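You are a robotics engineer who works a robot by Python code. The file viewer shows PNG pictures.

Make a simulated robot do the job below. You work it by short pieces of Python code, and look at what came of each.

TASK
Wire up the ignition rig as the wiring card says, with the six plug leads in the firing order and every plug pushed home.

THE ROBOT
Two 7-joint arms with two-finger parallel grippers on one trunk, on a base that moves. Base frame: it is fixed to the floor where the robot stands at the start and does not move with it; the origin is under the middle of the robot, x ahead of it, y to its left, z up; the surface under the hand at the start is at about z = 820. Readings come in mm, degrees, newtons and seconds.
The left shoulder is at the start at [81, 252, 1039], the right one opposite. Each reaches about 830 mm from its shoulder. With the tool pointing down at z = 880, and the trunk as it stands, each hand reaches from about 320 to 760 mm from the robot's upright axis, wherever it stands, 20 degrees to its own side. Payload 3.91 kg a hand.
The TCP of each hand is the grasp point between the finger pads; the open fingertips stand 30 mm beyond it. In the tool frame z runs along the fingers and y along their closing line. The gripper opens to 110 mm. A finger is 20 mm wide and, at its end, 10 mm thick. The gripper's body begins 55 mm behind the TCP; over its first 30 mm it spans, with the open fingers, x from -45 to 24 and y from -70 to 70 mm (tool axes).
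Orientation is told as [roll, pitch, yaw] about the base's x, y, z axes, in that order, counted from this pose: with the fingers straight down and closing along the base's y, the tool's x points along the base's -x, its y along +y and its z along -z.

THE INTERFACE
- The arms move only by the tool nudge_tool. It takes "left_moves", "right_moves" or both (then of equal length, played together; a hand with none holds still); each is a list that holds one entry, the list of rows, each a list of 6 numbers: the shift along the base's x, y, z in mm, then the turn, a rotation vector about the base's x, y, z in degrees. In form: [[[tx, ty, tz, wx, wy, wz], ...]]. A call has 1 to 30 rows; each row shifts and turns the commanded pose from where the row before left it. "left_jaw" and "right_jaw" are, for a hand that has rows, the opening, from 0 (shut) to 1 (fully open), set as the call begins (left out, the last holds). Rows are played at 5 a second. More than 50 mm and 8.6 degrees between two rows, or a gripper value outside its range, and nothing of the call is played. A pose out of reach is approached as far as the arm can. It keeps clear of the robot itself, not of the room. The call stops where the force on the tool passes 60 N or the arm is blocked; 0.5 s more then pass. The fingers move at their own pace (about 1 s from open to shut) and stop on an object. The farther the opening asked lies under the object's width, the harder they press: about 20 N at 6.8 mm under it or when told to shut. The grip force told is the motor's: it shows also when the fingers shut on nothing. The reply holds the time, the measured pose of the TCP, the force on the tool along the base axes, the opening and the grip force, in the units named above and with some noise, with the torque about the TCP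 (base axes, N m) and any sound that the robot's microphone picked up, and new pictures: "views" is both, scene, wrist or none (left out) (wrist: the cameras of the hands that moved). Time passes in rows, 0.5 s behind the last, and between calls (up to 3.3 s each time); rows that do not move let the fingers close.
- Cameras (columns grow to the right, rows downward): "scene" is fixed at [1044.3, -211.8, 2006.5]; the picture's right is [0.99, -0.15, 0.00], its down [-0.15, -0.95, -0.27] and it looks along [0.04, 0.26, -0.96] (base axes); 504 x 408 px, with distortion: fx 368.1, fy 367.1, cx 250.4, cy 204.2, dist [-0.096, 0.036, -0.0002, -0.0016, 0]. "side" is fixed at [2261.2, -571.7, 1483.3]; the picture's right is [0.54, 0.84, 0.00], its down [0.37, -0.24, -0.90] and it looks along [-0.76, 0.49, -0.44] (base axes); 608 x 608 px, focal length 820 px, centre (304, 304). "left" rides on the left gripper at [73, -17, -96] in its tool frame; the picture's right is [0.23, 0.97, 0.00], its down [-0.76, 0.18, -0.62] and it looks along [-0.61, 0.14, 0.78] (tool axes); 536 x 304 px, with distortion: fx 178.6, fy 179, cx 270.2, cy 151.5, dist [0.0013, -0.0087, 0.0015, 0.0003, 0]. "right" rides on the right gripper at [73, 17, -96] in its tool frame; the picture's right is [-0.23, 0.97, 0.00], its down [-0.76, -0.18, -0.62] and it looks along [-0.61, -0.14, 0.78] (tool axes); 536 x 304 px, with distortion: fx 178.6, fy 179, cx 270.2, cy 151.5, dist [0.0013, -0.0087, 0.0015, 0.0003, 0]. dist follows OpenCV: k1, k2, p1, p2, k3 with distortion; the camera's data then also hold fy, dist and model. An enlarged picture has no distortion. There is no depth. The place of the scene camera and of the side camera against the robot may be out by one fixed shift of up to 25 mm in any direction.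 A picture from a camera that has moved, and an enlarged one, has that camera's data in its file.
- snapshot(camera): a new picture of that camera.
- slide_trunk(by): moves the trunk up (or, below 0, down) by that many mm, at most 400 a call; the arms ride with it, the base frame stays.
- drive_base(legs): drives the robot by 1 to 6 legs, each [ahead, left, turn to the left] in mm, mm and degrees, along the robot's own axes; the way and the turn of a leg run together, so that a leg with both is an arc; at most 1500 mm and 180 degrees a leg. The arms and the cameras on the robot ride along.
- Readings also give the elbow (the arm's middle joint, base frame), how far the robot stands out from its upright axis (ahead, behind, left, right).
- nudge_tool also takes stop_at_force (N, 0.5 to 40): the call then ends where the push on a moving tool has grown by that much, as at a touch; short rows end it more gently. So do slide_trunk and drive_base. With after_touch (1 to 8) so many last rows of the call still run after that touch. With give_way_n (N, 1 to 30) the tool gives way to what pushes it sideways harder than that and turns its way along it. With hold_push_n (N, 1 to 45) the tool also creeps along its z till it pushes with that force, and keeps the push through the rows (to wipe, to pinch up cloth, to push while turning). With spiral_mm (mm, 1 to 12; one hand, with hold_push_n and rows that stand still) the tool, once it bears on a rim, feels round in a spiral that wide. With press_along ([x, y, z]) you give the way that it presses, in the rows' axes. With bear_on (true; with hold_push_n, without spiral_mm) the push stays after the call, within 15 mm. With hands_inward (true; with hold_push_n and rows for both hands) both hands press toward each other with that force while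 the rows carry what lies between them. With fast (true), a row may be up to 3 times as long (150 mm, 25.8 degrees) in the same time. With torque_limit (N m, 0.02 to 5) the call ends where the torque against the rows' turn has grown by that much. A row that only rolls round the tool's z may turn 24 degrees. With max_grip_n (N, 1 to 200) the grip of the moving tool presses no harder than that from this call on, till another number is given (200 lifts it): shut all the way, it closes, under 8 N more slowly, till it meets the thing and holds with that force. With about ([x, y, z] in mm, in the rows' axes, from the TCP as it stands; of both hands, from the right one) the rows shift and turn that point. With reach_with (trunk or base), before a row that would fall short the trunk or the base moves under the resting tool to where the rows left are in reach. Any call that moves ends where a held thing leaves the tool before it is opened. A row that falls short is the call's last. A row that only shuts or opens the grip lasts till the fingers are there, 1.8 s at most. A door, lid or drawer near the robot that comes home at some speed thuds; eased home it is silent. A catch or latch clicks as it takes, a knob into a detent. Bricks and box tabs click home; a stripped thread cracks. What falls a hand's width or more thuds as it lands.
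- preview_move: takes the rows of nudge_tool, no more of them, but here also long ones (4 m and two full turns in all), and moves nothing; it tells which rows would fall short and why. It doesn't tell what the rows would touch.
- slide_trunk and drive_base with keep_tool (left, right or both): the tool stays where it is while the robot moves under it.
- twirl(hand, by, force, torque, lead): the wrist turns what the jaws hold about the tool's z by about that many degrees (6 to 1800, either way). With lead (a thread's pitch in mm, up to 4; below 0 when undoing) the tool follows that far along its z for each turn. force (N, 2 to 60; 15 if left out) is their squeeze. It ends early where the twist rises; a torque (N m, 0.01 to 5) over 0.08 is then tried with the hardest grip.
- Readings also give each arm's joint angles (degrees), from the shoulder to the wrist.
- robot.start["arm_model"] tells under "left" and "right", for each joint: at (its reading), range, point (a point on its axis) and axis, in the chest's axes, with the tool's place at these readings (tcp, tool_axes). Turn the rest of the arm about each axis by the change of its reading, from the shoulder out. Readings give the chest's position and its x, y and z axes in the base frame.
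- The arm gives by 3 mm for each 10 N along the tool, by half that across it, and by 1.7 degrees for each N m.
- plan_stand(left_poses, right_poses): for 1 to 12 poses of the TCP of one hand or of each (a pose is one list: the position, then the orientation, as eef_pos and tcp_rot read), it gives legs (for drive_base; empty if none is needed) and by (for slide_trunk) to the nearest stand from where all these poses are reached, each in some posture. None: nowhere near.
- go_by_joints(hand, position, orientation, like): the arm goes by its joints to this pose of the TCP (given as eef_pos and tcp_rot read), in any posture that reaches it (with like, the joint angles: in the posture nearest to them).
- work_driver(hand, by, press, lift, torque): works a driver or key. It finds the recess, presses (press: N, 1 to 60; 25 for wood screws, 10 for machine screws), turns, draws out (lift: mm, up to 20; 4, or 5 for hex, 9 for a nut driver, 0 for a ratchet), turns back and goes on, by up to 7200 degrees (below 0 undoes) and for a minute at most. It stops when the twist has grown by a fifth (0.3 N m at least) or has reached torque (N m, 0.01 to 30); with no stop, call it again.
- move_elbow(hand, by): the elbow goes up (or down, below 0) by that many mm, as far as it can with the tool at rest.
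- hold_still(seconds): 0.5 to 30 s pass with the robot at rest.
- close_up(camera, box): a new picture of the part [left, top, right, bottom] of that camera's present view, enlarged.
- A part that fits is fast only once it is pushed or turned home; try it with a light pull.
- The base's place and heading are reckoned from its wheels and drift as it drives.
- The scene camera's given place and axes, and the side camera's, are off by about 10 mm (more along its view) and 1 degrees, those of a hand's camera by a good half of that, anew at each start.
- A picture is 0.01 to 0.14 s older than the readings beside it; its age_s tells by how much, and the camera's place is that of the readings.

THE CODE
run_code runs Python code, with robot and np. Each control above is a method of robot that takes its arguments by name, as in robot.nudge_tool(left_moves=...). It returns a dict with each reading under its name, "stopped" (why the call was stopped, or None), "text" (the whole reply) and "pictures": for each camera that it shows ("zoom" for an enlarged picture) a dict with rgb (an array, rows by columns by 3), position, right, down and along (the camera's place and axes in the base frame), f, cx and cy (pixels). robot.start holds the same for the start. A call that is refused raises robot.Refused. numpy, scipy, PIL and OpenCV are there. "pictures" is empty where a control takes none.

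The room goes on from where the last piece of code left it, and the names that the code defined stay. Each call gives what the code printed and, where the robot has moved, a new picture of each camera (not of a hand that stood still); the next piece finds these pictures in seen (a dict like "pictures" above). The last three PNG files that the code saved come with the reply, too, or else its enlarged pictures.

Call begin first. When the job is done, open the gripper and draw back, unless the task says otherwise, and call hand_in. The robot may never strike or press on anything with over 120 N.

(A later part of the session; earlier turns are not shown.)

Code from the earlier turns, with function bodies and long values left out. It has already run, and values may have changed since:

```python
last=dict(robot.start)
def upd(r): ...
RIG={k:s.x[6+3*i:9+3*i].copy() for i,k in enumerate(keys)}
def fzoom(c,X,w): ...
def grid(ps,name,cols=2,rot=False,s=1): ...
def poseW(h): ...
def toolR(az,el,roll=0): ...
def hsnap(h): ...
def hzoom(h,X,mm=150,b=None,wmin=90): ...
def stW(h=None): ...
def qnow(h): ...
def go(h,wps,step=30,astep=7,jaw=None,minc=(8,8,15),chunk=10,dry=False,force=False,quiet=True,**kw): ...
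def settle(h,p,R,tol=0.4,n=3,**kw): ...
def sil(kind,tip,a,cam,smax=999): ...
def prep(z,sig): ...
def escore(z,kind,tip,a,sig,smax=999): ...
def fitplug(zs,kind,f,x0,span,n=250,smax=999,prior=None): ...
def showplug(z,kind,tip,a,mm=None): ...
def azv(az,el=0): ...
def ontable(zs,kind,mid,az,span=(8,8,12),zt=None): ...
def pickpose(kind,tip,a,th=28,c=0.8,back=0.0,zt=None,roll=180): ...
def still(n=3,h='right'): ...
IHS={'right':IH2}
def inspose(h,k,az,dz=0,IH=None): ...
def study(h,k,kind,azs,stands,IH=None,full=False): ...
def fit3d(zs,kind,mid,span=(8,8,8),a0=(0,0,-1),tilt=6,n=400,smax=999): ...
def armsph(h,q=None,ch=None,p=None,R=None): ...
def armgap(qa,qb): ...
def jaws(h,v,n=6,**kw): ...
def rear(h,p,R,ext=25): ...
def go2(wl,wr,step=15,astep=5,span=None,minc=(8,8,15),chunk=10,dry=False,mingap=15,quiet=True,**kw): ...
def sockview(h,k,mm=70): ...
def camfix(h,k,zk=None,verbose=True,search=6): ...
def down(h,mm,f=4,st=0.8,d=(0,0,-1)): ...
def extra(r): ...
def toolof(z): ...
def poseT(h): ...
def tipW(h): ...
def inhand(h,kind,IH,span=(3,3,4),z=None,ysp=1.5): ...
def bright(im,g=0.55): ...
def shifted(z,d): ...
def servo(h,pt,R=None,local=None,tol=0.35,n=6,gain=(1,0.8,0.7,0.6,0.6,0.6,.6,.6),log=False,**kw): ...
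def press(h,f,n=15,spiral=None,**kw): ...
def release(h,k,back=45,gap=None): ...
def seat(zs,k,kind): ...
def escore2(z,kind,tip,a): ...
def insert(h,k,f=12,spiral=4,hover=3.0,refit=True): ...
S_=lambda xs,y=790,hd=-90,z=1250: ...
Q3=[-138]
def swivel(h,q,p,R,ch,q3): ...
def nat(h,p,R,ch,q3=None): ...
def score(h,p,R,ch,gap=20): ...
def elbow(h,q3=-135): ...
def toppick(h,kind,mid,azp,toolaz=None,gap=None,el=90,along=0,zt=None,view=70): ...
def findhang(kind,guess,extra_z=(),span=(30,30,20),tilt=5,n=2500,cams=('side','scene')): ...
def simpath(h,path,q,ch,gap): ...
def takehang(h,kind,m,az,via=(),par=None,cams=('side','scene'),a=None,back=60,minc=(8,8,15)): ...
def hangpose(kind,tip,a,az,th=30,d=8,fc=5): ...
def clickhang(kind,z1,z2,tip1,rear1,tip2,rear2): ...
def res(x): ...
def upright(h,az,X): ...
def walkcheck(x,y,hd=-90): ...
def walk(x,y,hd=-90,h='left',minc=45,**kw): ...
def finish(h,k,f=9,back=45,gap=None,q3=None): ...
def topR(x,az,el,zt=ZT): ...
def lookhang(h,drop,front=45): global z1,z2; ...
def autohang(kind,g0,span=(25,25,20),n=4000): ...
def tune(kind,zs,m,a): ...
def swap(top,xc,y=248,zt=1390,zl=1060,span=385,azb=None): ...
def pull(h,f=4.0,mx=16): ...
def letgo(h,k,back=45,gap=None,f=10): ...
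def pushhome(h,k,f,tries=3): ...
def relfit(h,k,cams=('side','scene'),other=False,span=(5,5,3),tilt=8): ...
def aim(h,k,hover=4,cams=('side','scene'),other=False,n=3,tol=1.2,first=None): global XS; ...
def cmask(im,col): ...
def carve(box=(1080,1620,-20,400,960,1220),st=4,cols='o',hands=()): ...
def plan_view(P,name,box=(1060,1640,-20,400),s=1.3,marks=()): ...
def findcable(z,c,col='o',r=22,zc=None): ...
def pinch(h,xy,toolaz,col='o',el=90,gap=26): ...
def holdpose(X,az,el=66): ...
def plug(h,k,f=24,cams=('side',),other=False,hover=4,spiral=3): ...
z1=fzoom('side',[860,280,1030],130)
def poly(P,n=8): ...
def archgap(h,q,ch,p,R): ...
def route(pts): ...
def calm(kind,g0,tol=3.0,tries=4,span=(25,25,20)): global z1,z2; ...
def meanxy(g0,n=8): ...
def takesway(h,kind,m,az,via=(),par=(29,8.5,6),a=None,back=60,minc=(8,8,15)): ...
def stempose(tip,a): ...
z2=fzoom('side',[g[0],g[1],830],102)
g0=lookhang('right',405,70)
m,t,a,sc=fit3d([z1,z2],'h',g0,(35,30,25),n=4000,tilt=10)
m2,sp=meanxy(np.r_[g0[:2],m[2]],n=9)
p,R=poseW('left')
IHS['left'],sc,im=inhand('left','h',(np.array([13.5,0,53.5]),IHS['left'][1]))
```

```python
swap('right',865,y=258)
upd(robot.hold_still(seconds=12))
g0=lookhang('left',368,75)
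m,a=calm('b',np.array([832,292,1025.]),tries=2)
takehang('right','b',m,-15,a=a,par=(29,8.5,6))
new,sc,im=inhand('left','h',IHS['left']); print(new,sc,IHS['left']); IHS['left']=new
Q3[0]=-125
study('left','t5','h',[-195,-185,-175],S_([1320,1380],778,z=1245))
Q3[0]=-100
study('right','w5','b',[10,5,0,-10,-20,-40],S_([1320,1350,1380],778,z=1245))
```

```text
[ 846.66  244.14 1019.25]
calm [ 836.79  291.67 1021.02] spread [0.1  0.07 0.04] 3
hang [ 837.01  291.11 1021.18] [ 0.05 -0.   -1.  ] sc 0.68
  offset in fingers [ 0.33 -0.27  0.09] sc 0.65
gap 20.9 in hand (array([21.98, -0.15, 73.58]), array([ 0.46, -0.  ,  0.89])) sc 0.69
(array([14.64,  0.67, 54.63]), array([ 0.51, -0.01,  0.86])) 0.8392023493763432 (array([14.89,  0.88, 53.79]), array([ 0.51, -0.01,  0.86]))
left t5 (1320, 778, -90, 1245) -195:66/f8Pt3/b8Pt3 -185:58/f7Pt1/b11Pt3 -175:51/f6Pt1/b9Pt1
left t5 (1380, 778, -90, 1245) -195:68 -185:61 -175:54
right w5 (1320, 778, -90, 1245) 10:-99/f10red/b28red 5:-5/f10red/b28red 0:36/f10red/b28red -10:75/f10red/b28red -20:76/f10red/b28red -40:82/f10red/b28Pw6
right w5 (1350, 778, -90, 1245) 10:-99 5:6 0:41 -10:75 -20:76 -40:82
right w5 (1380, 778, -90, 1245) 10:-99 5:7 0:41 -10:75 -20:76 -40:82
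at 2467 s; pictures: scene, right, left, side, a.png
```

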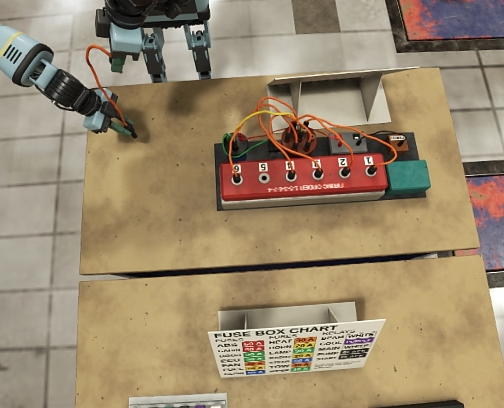

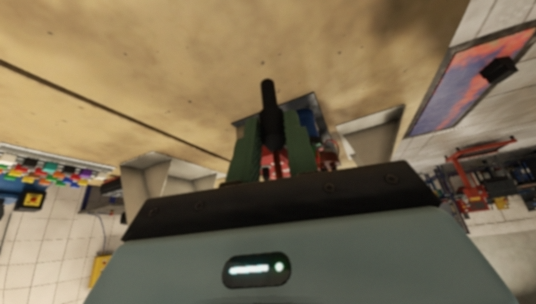

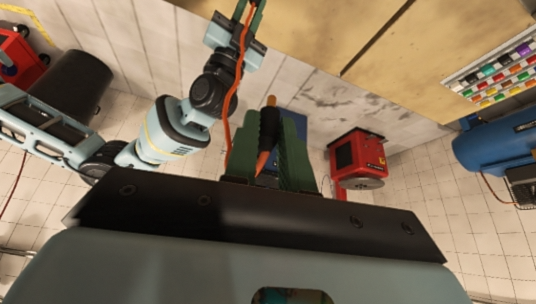

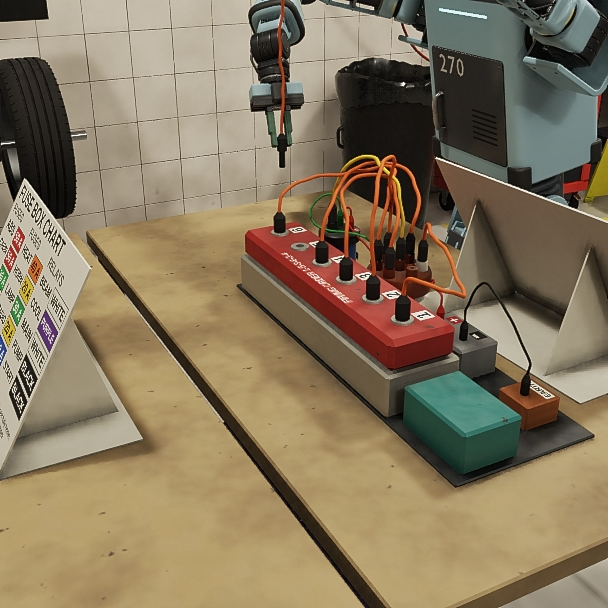

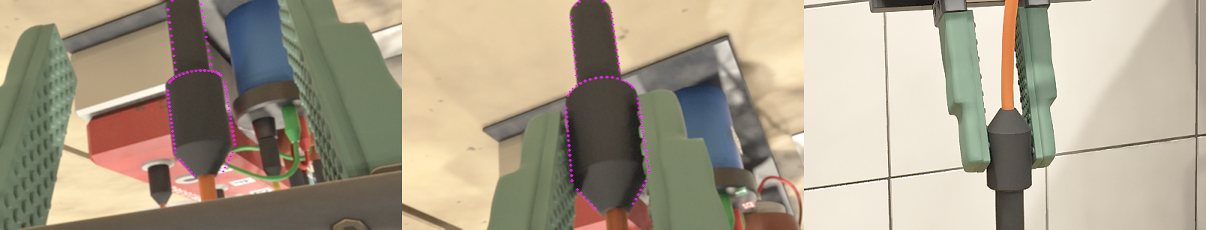

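```python
go2([upright('left',-172,[990,265,1260]),upright('left',-176,[965,262,1200])],[upright('right',-15,[820,230,1080]),upright('right',-15,[790,165,1180])],step=20,span=385)
walk(1355,783,-90,'right'); print(tipW('left'),tipW('right'))
if last['chest position'][2]>1249: upd(robot.slide_trunk(by=float(1244-last['chest position'][2]),keep_tool='both'))
go2([upright('left',-180,[1410,255,1170]),upright('left',-182,[1415,255,1120])],[upright('right',-14,[1220,128,1140]),upright('right',-9,[1219,126,1020])],step=13,span=385)
stW()
grid([fzoom('side',[1260,190,1080],300),fzoom('scene',[1260,190,1080],150)],'a.png')
```

```text
walk 4.7s (171.4, 'card', 'left', 'fing') located [1361.5  790.   -89.6]
[1437.02  246.73 1202.39] [1262.95  140.19 1182.09]
left p [1429.   255.  1172.8] rpy [  1.  -30.9 177.5] F [ 0.2  0.3 -0.1] gap 16.0 gf 19.8 q [113  28 -90  79 119 -73 -43] {'fing': (114.0, 'card'), 'body': (120.2, 'card'), 'arm': (170.8, 'card', 4)}
right p [1204.5  129.2 1095. ] rpy [  0.  -27.1  -9.3] F [-0.9  0.5  0.4] gap 20.9 gf 20.5 q [ 110   17 -108   38  131  -74  -65] {'fing': (99.3, 'Pw6'), 'body': (108.5, 'Pw6'), 'arm': (181.7, 'Pw6', 0)}
base [1361.5  789.9  -89.6] chest z 1245.9 t 2480.5
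at 2480 s; pictures: scene, right, left, side, a.png
```

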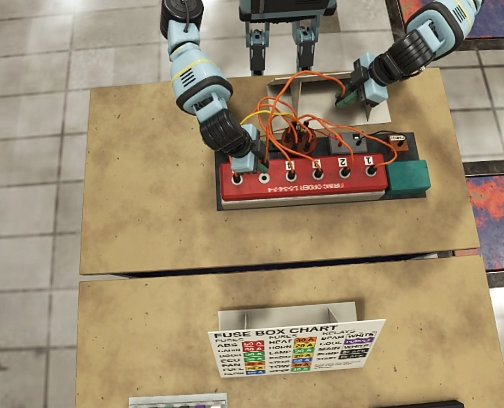

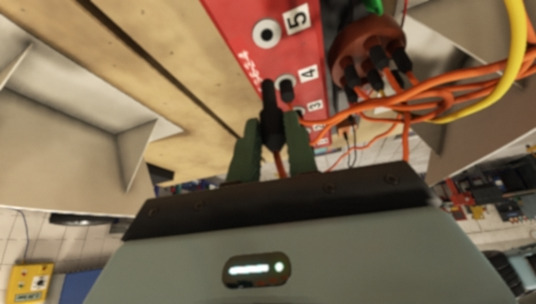

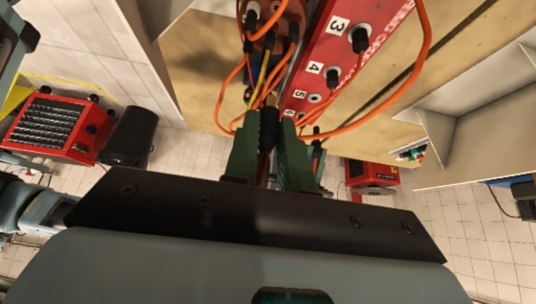

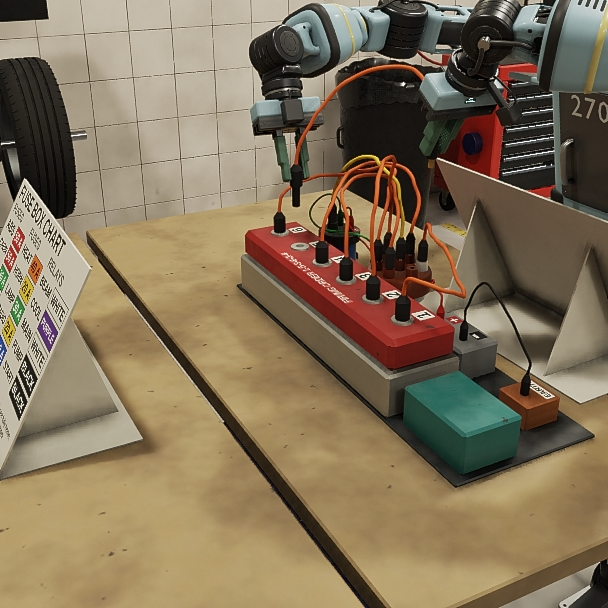

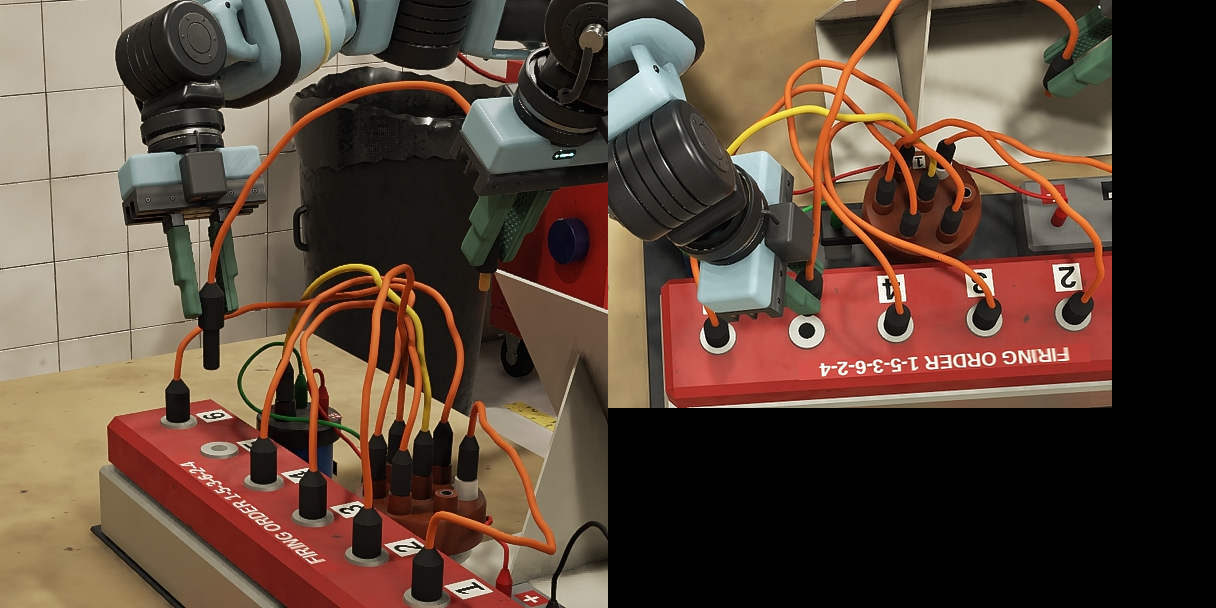

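```python
go2([upright('left',-182,[1412,257,1085])],[inspose('right','w5',-8,13)],step=9,span=385)
print(last['right_force'],last['left_force'])
ok=plug('right','w5',f=24,cams=('side',)); print(ok)
if ok:
    press('right',15,n=6); print(pull('right',4))
stW('right')
```

```text
[-0.6, 0.3, -0.2] [-0.4, -0.3, -0.9]
tip-socket [-2.59 -0.52 15.46] axis [ 0. -0. -1.] sc 0.69 in hand (array([22.19,  0.15, 72.89]), array([ 0.45, -0.  ,  0.89])) was (array([21.98, -0.15, 73.58]), array([ 0.46, -0.  ,  0.89]))
tip-socket [1.61 0.3  5.48] axis [-0.  0. -1.] sc 0.66 in hand (array([22.47,  0.33, 72.46]), array([ 0.46, -0.  ,  0.89])) was (array([22.19,  0.15, 72.89]), array([ 0.45, -0.  ,  0.89]))
tip-socket [ 1.94 -0.25  2.26] axis [ 0.02 -0.01 -1.  ] sc 0.66 in hand (array([20.91, -0.04, 73.31]), array([ 0.43, -0.01,  0.9 ])) was (array([22.47,  0.33, 72.46]), array([ 0.46, -0.  ,  0.89]))
the right tool went since the first touch: [-1.9, -0.4, -22.0] | heard: snap | stops so far: 1 | stopped in row 15 (right hand): it sank and bears again, or is held from two sides; the commanded pose is now the measured one [-0.5, 2.0, 0.9] tip [  2.83  -0.84 -36.81]
True
pull True [(8.4, -0.3), (6.5, -0.3), (3.0, -0.3), (2.2, -0.3), (0.3, -0.3), (-1.7, -0.1), (-2.6, -0.1), (-6.3, -0.0)]
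True
right p [1203.9  134.4  984.6] rpy [  0.8 -27.6  -8.1] F [ 1.9  2.5 -6.3] gap 20.9 gf 20.3 q [  99   15 -106   34  129  -68  -72] {'fing': (6.1, 'red'), 'body': (24.6, 'red'), 'arm': (70.8, 'Pw6', 0)}
base [1361.5  790.   -89.6] chest z 1244.0 t 2501.5
at 2502 s; pictures: scene, right, left, side, a.png
```

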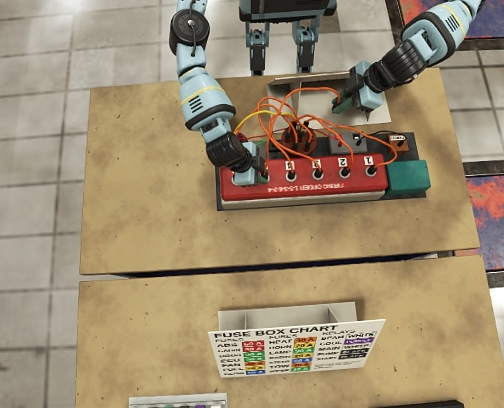

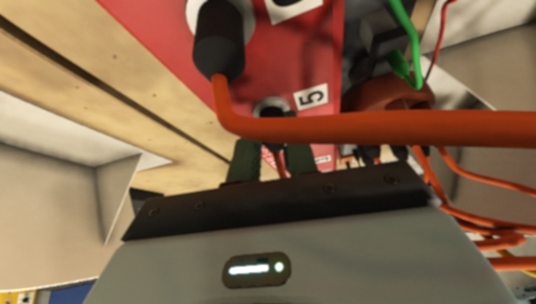

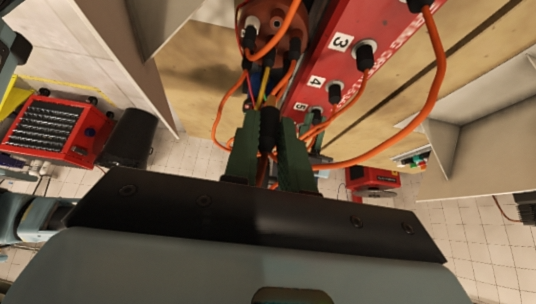

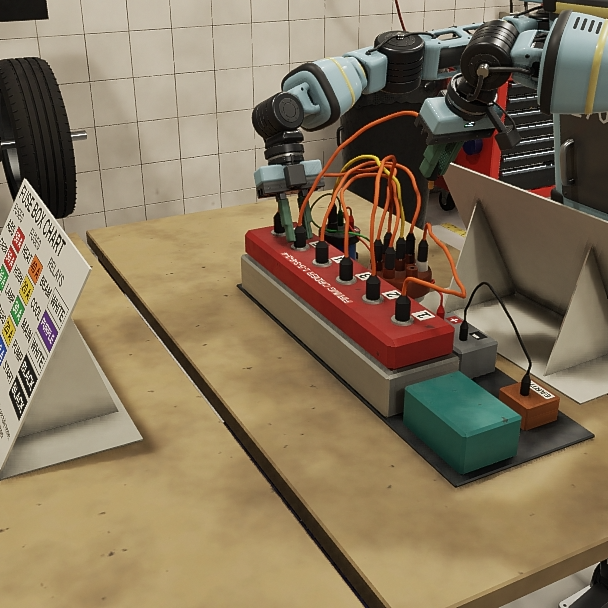

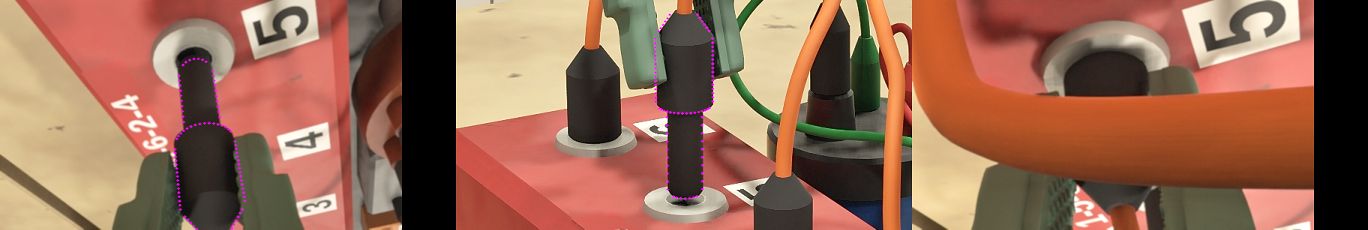

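```python
im=letgo('right','w5',back=24)
p,R=poseW('right'); go('right',[(p+[0,-4,50],None),([1198,128,1130],None),([1195,140,1210],toolR(-15,63))],step=11,stop_at_force=3)
go('right',[([1130,240,1300],toolR(-30,64))],step=20,stop_at_force=4)
stW()
grid([fzoom('side',[1320,210,1060],300),fzoom('scene',[1320,210,1060],170),im],'a.png',cols=3,s=0.85)
```

```text
w5 stands proud by -0.25 sc 0.40
plan right 20 ik True [ 120   20 -104   42  129  -81  -54] lim 32 q6 70 {'fing': (4.1, 'Pw5', 0), 'body': (23.1, 'Pw5', 0), 'arm': (100.1, 'Pw6', 0, 0)} every row is in reach
Traceback (most recent call last):
  File "code199", line 2, in <module>
    p,R=poseW('right'); go('right',[(p+[0,-4,50],None),([1198,128,1130],None),([1195,140,1210],toolR(-15,63))],step=11,stop_at_force=3)
                        ~~^^^^^^^^^^^^^^^^^^^^^^^^^^^^^^^^^^^^^^^^^^^^^^^^^^^^^^^^^^^^^^^^^^^^^^^^^^^^^^^^^^^^^^^^^^^^^^^^^^^^^^^^^^^^^
  File "code34", line 42, in go
    if (bad or 'every row' not in txt) and not force: raise Halt('path refused')
                                                      ^^^^^^^^^^^^^^^^^^^^^^^^^^
Halt: path refused
at 2507 s; pictures: scene, right, side, 4200_zoom.png, 4201_zoom.png, 4203_zoom.png
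```

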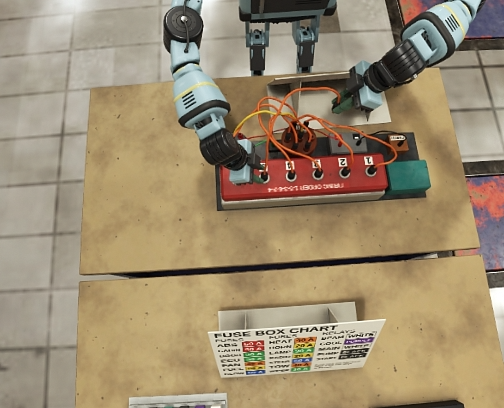

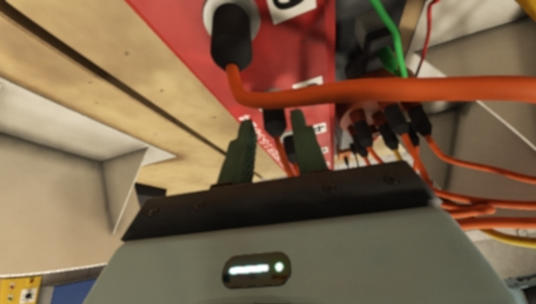

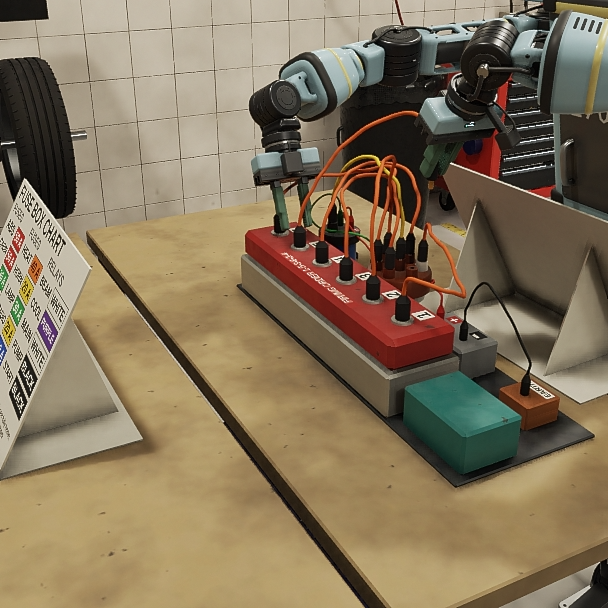

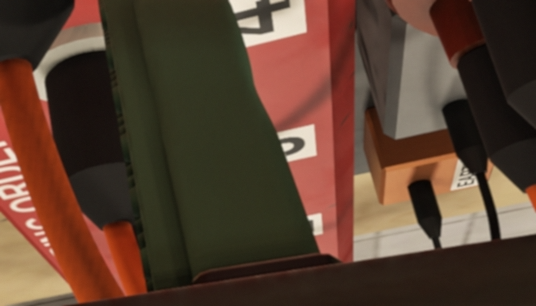

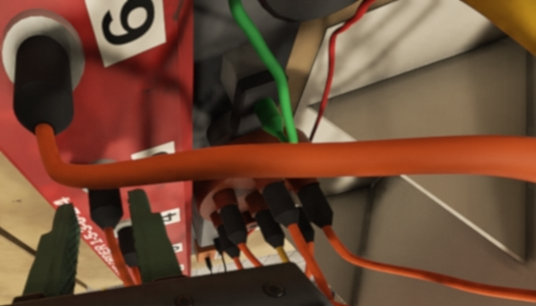

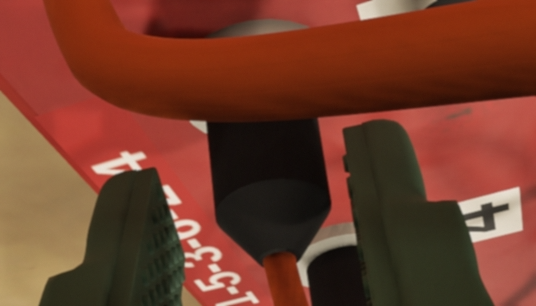

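```python
p,R=poseW('right'); go('right',[(p+[-2,0,25],None),(p+[0,-3,60],None),([1198,128,1130],None),([1195,140,1210],toolR(-15,63))],step=11,stop_at_force=3,minc=(2,5,15))
go('right',[([1130,240,1300],toolR(-30,64))],step=20,stop_at_force=4)
stW()
grid([fzoom('side',[1320,210,1060],300),fzoom('scene',[1320,210,1060],170),bright(hsnap('left')['rgb'],0.8)],'a.png',cols=3,s=0.85)
```

```text
left p [1428.3  257.4 1138.6] rpy [  1.  -30.9 177.5] F [ 0.  -0.5 -0.3] gap 16.0 gf 20.4 q [112  29 -92  82 117 -69 -43] {'fing': (99.2, 'card'), 'body': (100.5, 'card'), 'arm': (145.5, 'card', 4)}
right p [1132.8  238.7 1299.5] rpy [  0.2 -26.1 -30.1] F [-0.6  0.6  0.3] gap 30.9 gf 0.0 q [ 139   41 -108   76  126  -79  -25] {'fing': (243.4, 'card'), 'body': (256.9, 'card'), 'arm': (347.7, 'card', 0)}
base [1361.5  790.   -89.6] chest z 1241.6 t 2522.9
at 2523 s; pictures: scene, right, side, a.png
```

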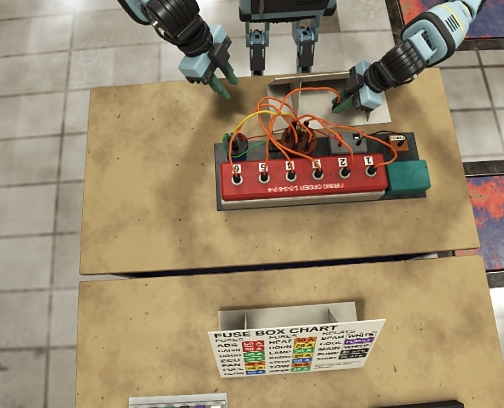

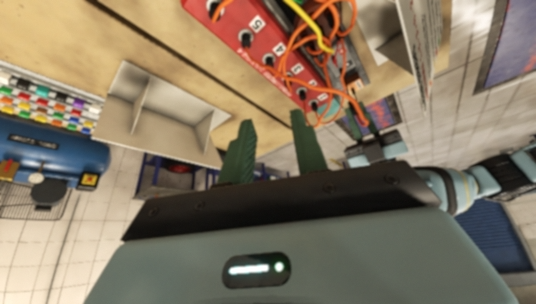

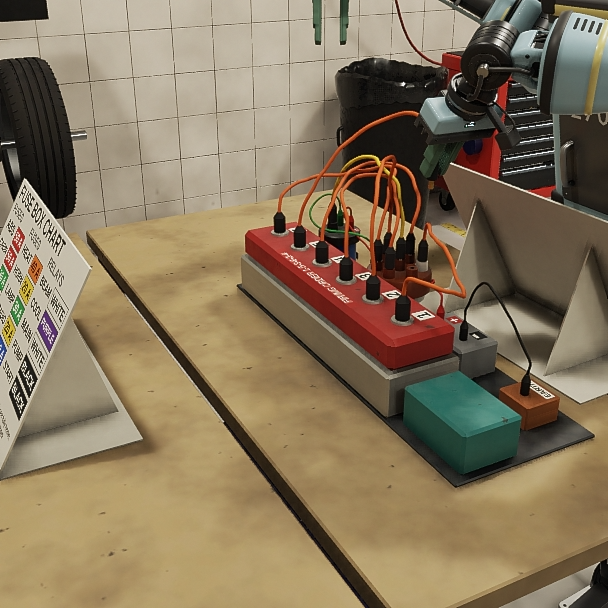

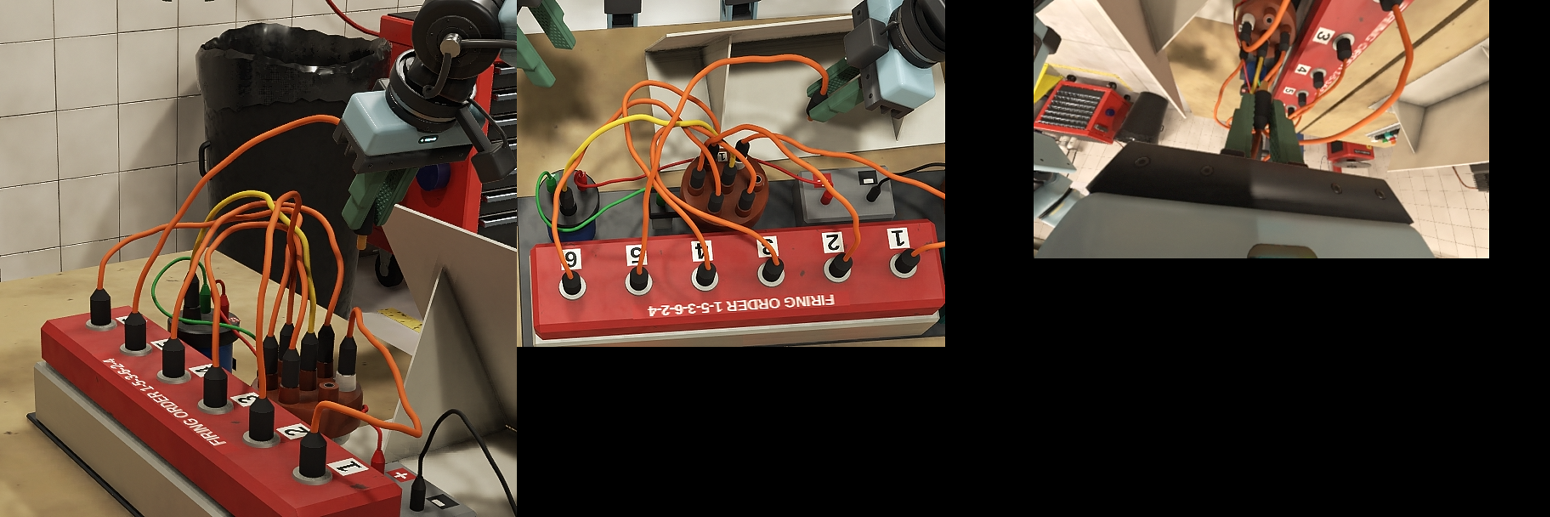

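```python
elbow('left',-128)
for X in ([1408,254,1030],[1398,253,990],[1388,255,968]):
    go('left',[upright('left',-183,X)],step=8,stop_at_force=4,minc=(5,5,15))
    r=upd(robot.hold_still(seconds=0.8)); print(X,r['left_force'])
stW('left')
grid([fzoom('side',[1370,240,1040],220),fzoom('scene',[1370,240,1040],120),bright(hzoom('left',RIG['t5']+[0,0,15],130),0.7)],'a.png',cols=3,s=0.85)
```

```text
[1408, 254, 1030] [0.8, -0.6, 0.6]
[1398, 253, 990] [0.5, -0.8, 0.2]
[1388, 255, 968] [2.1, -0.9, 1.3]
left p [1406.4  257.1 1022.3] rpy [  0.4 -30.9 176.8] F [ 2.1 -0.9  1.3] gap 16.0 gf 19.4 q [ 113   21 -118   79  133  -48  -56] {'fing': (30.1, 'Pt3'), 'body': (50.0, 'Pt3'), 'arm': (85.0, 'card', 2)}
base [1361.5  790.   -89.6] chest z 1245.3 t 2533.1
at 2533 s; pictures: scene, left, side, a.png
```

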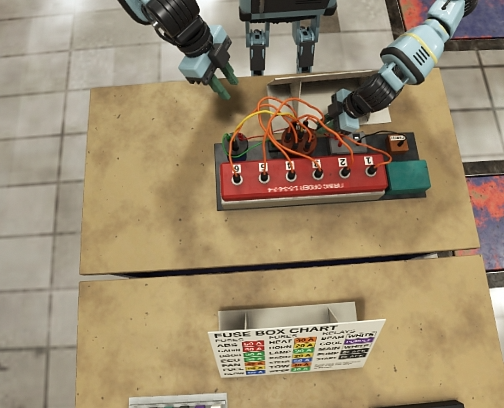

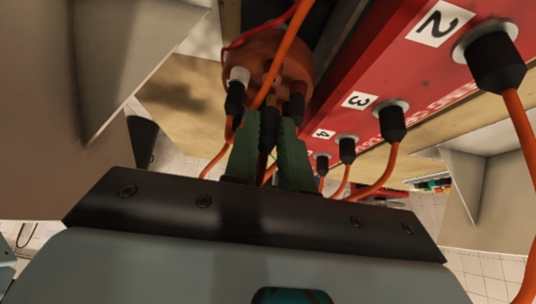

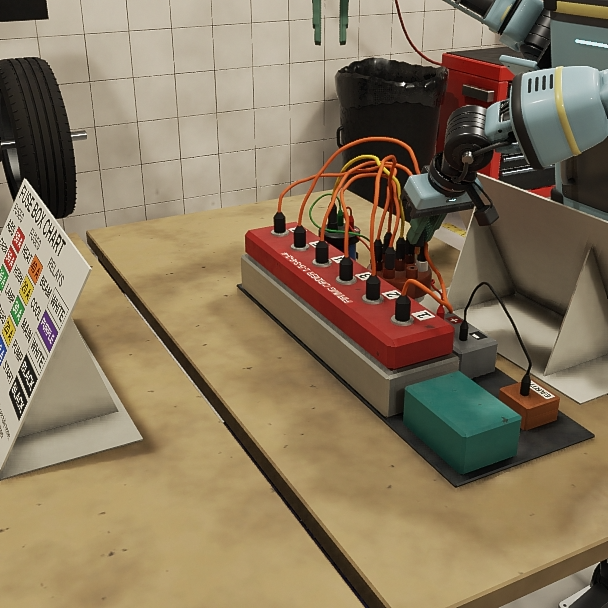

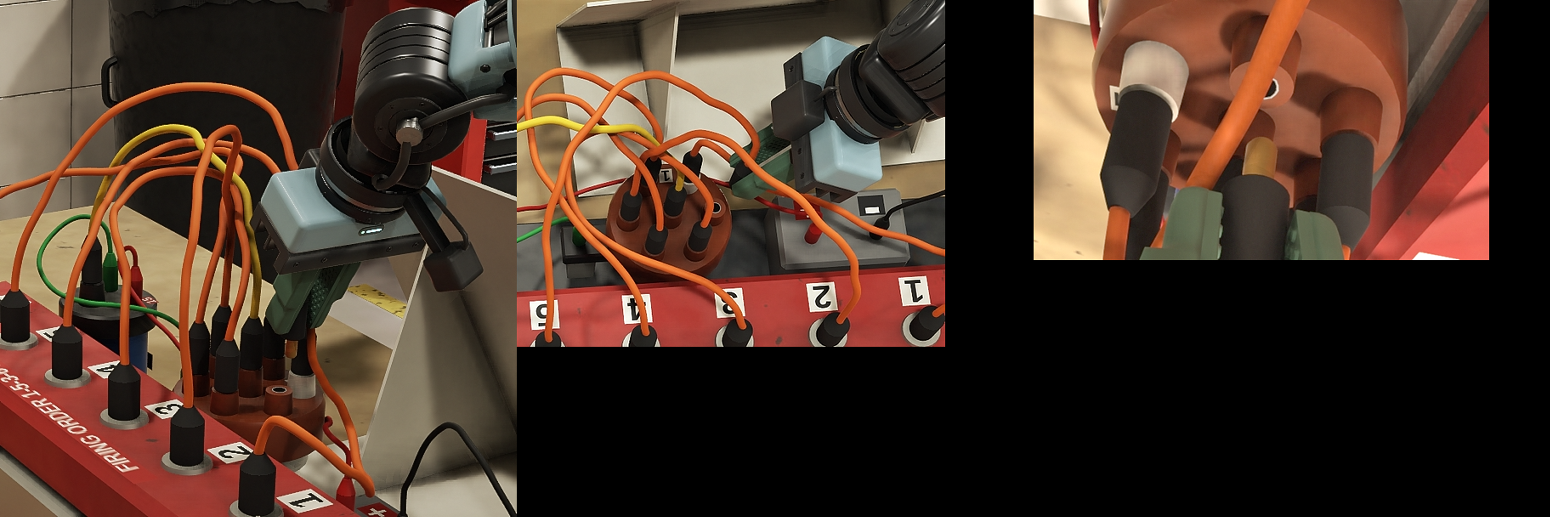

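```python
go('left',[upright('left',-186,[1392,250,1005])],step=8,stop_at_force=4,minc=(5,5,15)); r=upd(robot.hold_still(seconds=1.5)); print(r['left_force'])
i0=bright(hzoom('left',RIG['t5']+[0,0,40],160),0.7)
go('left',[upright('left',-192,[1377,249,1003])],step=6,stop_at_force=4,minc=(5,5,15))
for X in ([1376,249,982],[1376,251,965],[1376,257,957]):
    go('left',[upright('left',-192,X)],step=6,stop_at_force=4,minc=(4,4,15))
    r=upd(robot.hold_still(seconds=0.8)); print(X,r['left_force'])
stW('left')
grid([i0,bright(hzoom('left',RIG['t5']+[0,0,15],130),0.7),fzoom('side',[1376,259,975],130)['rgb'][100:508],fzoom('scene',[1370,250,1000],84)],'a.png',cols=2)
```

```text
[-0.1, 0.0, 0.9]
[1376, 249, 982] [0.3, 0.6, 0.6]
[1376, 251, 965] [-0.3, 0.0, -0.3]
[1376, 257, 957] [1.5, 0.0, 0.3]
left p [1391.1  255.2 1011.6] rpy [  0.9 -30.9 167.5] F [1.5 0.  0.3] gap 16.0 gf 19.8 q [ 110   18 -115   73  134  -54  -66] {'fing': (13.9, 'Pt3'), 'body': (31.4, 'Pt3'), 'arm': (77.7, 'card', 3)}
base [1361.5  790.   -89.6] chest z 1243.7 t 2543.5
at 2543 s; pictures: scene, left, side, a.png
```

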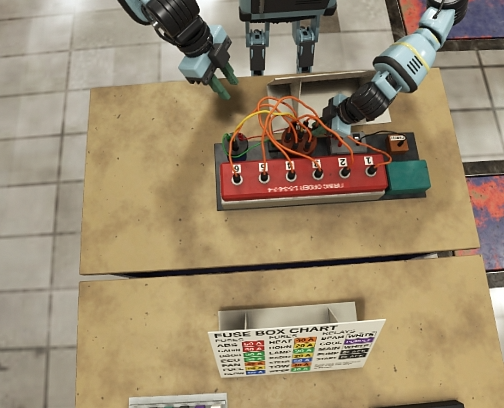

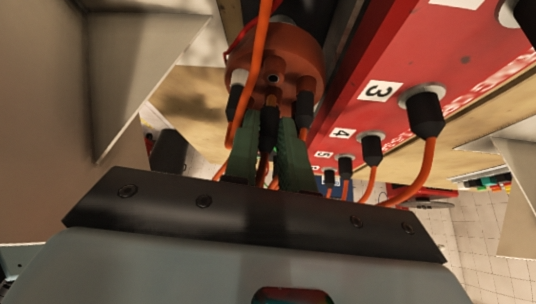

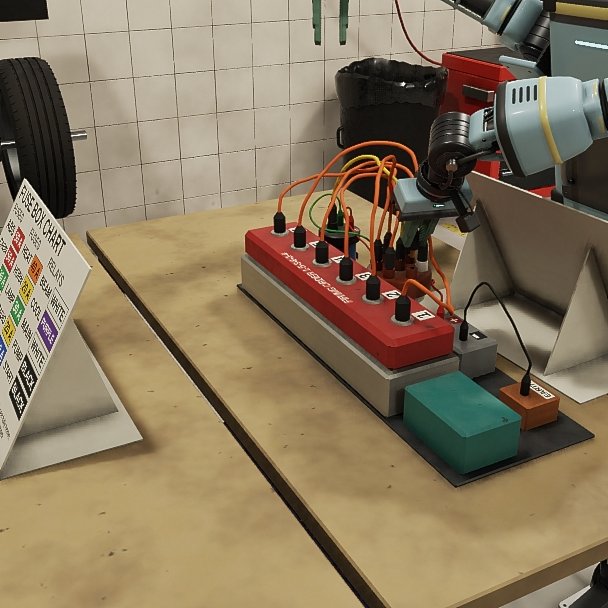

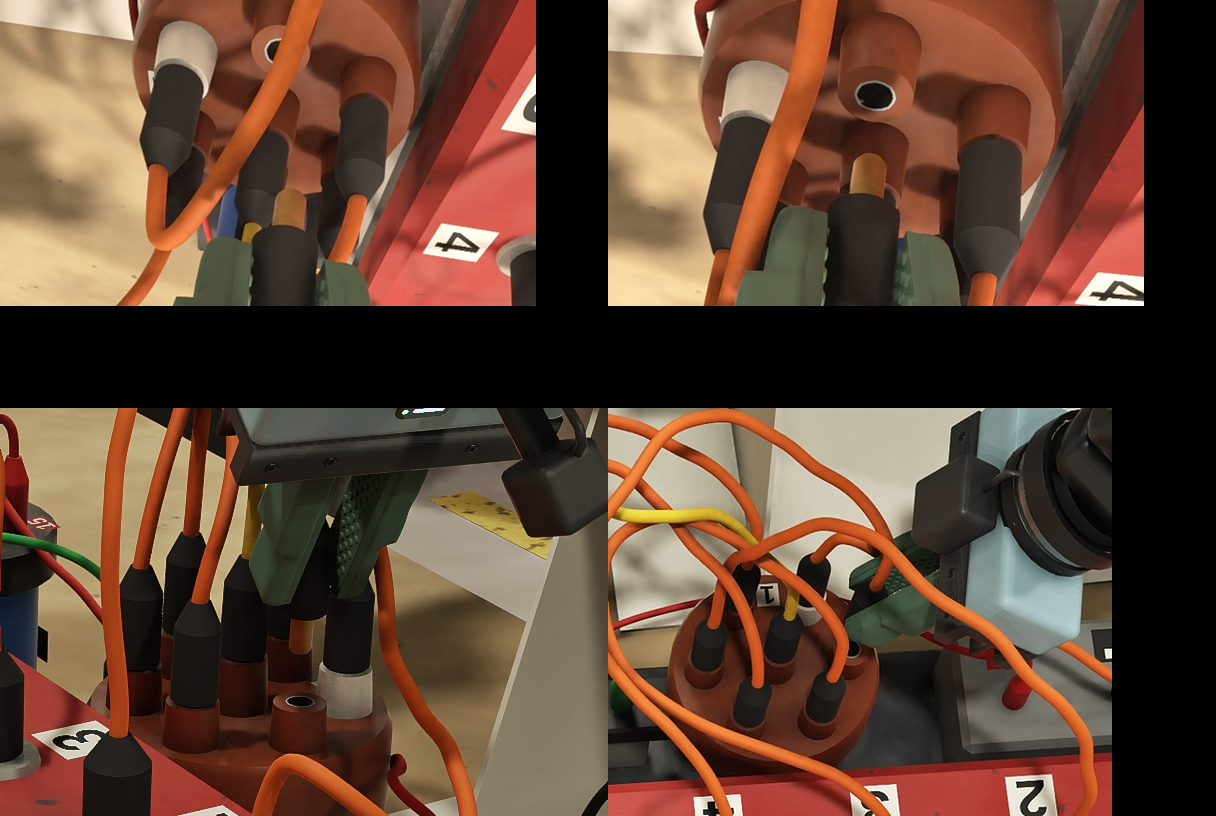

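```python
ims=aim('left','t5',4,('side',))
print(XS-RIG['t5']); stW('left')
grid(ims+[bright(fzoom('side',RIG['t5']+[0,0,15],102)['rgb'][150:456,36:572],0.7)],'a.png',cols=3,s=0.9)
```

```text
tip-socket [ 0.23 -0.57 18.89] axis [ 0.01  0.04 -1.  ] sc 0.45 in hand (array([16.14, -0.13, 52.09]), array([ 0.52, -0.06,  0.86])) was (array([14.64,  0.67, 54.63]), array([ 0.51, -0.01,  0.86]))
tip-socket [0.42 1.49 3.14] axis [-0.   -0.01 -1.  ] sc 0.48 in hand (array([15.69, -0.02, 52.8 ]), array([ 0.51, -0.05,  0.86])) was (array([16.14, -0.13, 52.09]), array([ 0.52, -0.06,  0.86]))
tip-socket [ 0.62 -0.64  4.52] axis [-0.01 -0.   -1.  ] sc 0.48 in hand (array([16.11, -0.2 , 51.7 ]), array([ 0.5 , -0.06,  0.86])) was (array([15.69, -0.02, 52.8 ]), array([ 0.51, -0.05,  0.86]))
[2.65 0.95 0.17]
left p [1391.6  257.5  996.2] rpy [  4.  -30.8 166.2] F [ 0.2 -0.4  0.4] gap 16.0 gf 20.1 q [ 110   19 -117   76  133  -48  -66] {'fing': (10.7, 'Pt3'), 'body': (20.8, 'Pt3'), 'arm': (66.3, 'card', 2)}
base [1361.5  790.   -89.6] chest z 1243.4 t 2546.4
at 2546 s; pictures: scene, left, side, a.png
```

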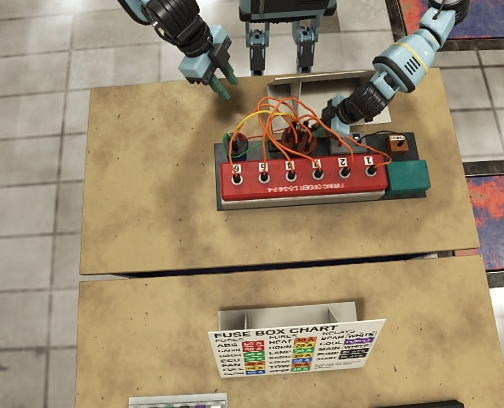

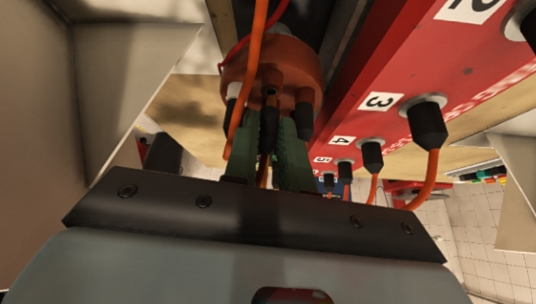

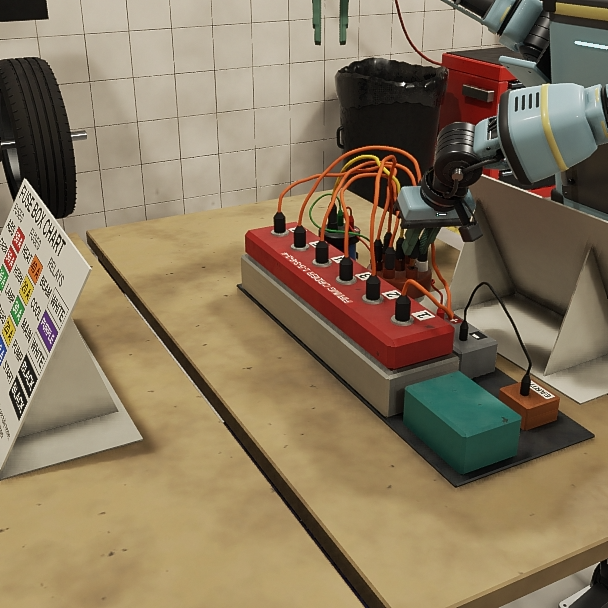

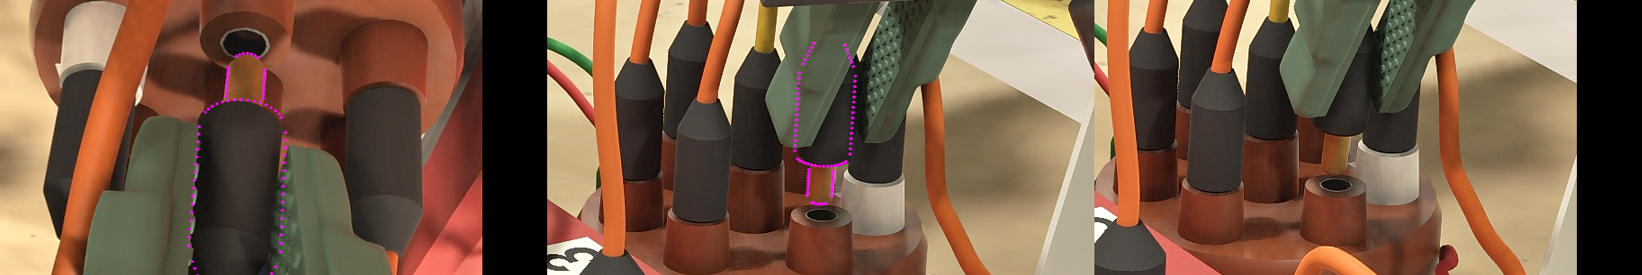

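```python
r=press('left',24,n=15,spiral=3); t=tipW('left')-XS; print(extra(r),r['left_force'],'tip',t); ok='snap' in r['text']
if not ok and t[2]<-6: ok=pushhome('left','t5',24,2)
print(ok)
if ok: print(pull('left',4))
stW('left')
grid([bright(hzoom('left',XS+[0,0,12],100),0.7),bright(fzoom('side',RIG['t5']+[0,0,15],102)['rgb'][150:456,36:572],0.7)],'a.png')
```

```text
the left tool went since the first touch: [1.2, -1.3, -6.7] | stops so far: 1 | stopped in row 15 (left hand): it sank and bears again, or is held from two sides; the commanded pose is now the measured one [-1.0, 1.1, 1.5] tip [  1.98   0.15 -11.14]
push 24 stops so far: 1 [1.7, 5.0, 21.4] tip [  1.18  -0.33 -13.42]
push 24 heard: snap | stops so far: 1 [1.9, 6.1, 24.1] tip [ -0.29  -0.14 -15.55]
True
pull True [(19.4, -0.4), (15.5, -0.3), (11.8, 0.9), (9.3, 0.8), (5.3, -0.2), (4.2, -0.1), (1.7, -0.1), (-0.4, -0.1), (-2.0, -0.1), (-3.4, 0.2), (-4.4, 0.3)]
True
left p [1393.3  256.   977.2] rpy [  2.5 -32.6 166.1] F [-3.4  0.3 -4.4] gap 16.1 gf 19.8 q [ 105   19 -114   72  131  -51  -69] {'fing': (5.4, 't5'), 'body': (12.5, 'Pt3'), 'arm': (47.8, 'card', 3)}
base [1361.5  790.   -89.6] chest z 1244.7 t 2565.7
at 2566 s; pictures: scene, left, side, a.png
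```

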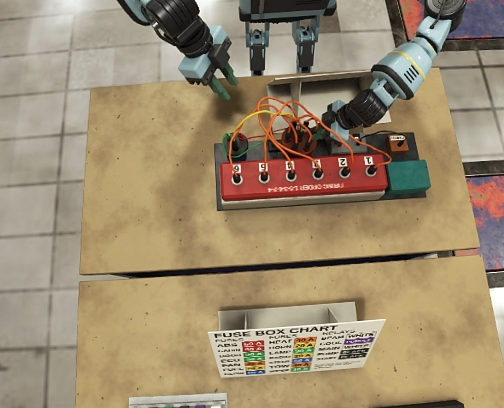

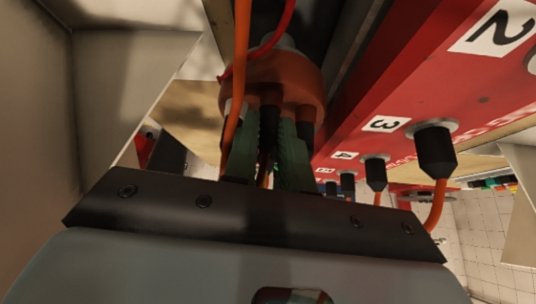

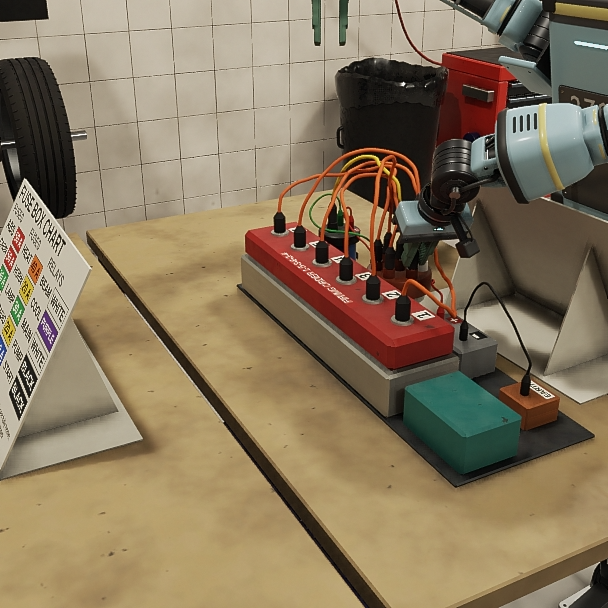

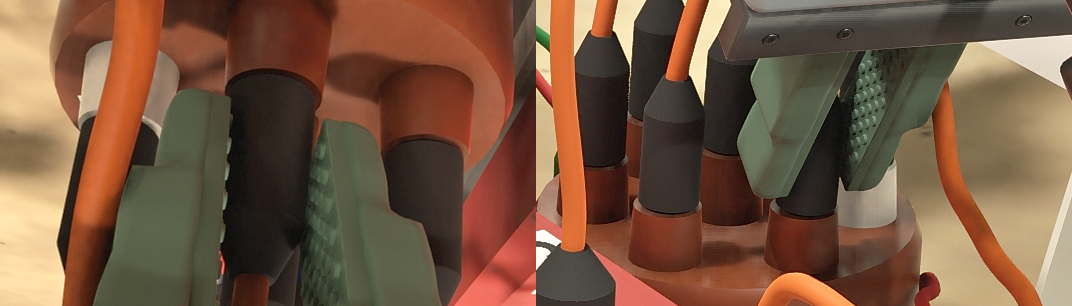

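```python
im=letgo('left','t5',gap=21.5,back=38)
p,R=poseW('left'); go('left',[(p+[22,2,35],toolR(-187,59)),([1475,262,1110],toolR(-180,60)),([1560,270,1290],toolR(-150,62))],step=12,stop_at_force=3,minc=(3,5,15))
upd(robot.hold_still(seconds=3)); stW()
grid([im,fzoom('side',[1380,220,1020],300),fzoom('scene',[1380,220,1020],200)],'a.png',cols=3,s=0.9)
```

```text
t5 stands proud by -1.25 sc 0.63
left p [1561.3  271.6 1289.9] rpy [   0.2  -27.9 -150.1] F [-0.5  0.3  0.2] gap 21.9 gf 0.1 q [ 147   41 -119   87  132  -68  -23] {'fing': (193.9, 'card'), 'body': (205.9, 'card'), 'arm': (283.6, 'card', 0)}
right p [1133.   237.7 1297.9] rpy [  0.3 -26.1 -30.1] F [-0.1  0.4  0.5] gap 30.9 gf 0.1 q [ 138   41 -108   76  126  -79  -25] {'fing': (242.5, 'card'), 'body': (256.0, 'card'), 'arm': (346.7, 'card', 0)}
base [1361.5  790.   -89.6] chest z 1244.2 t 2587.8
at 2588 s; pictures: scene, left, side, a.png
```

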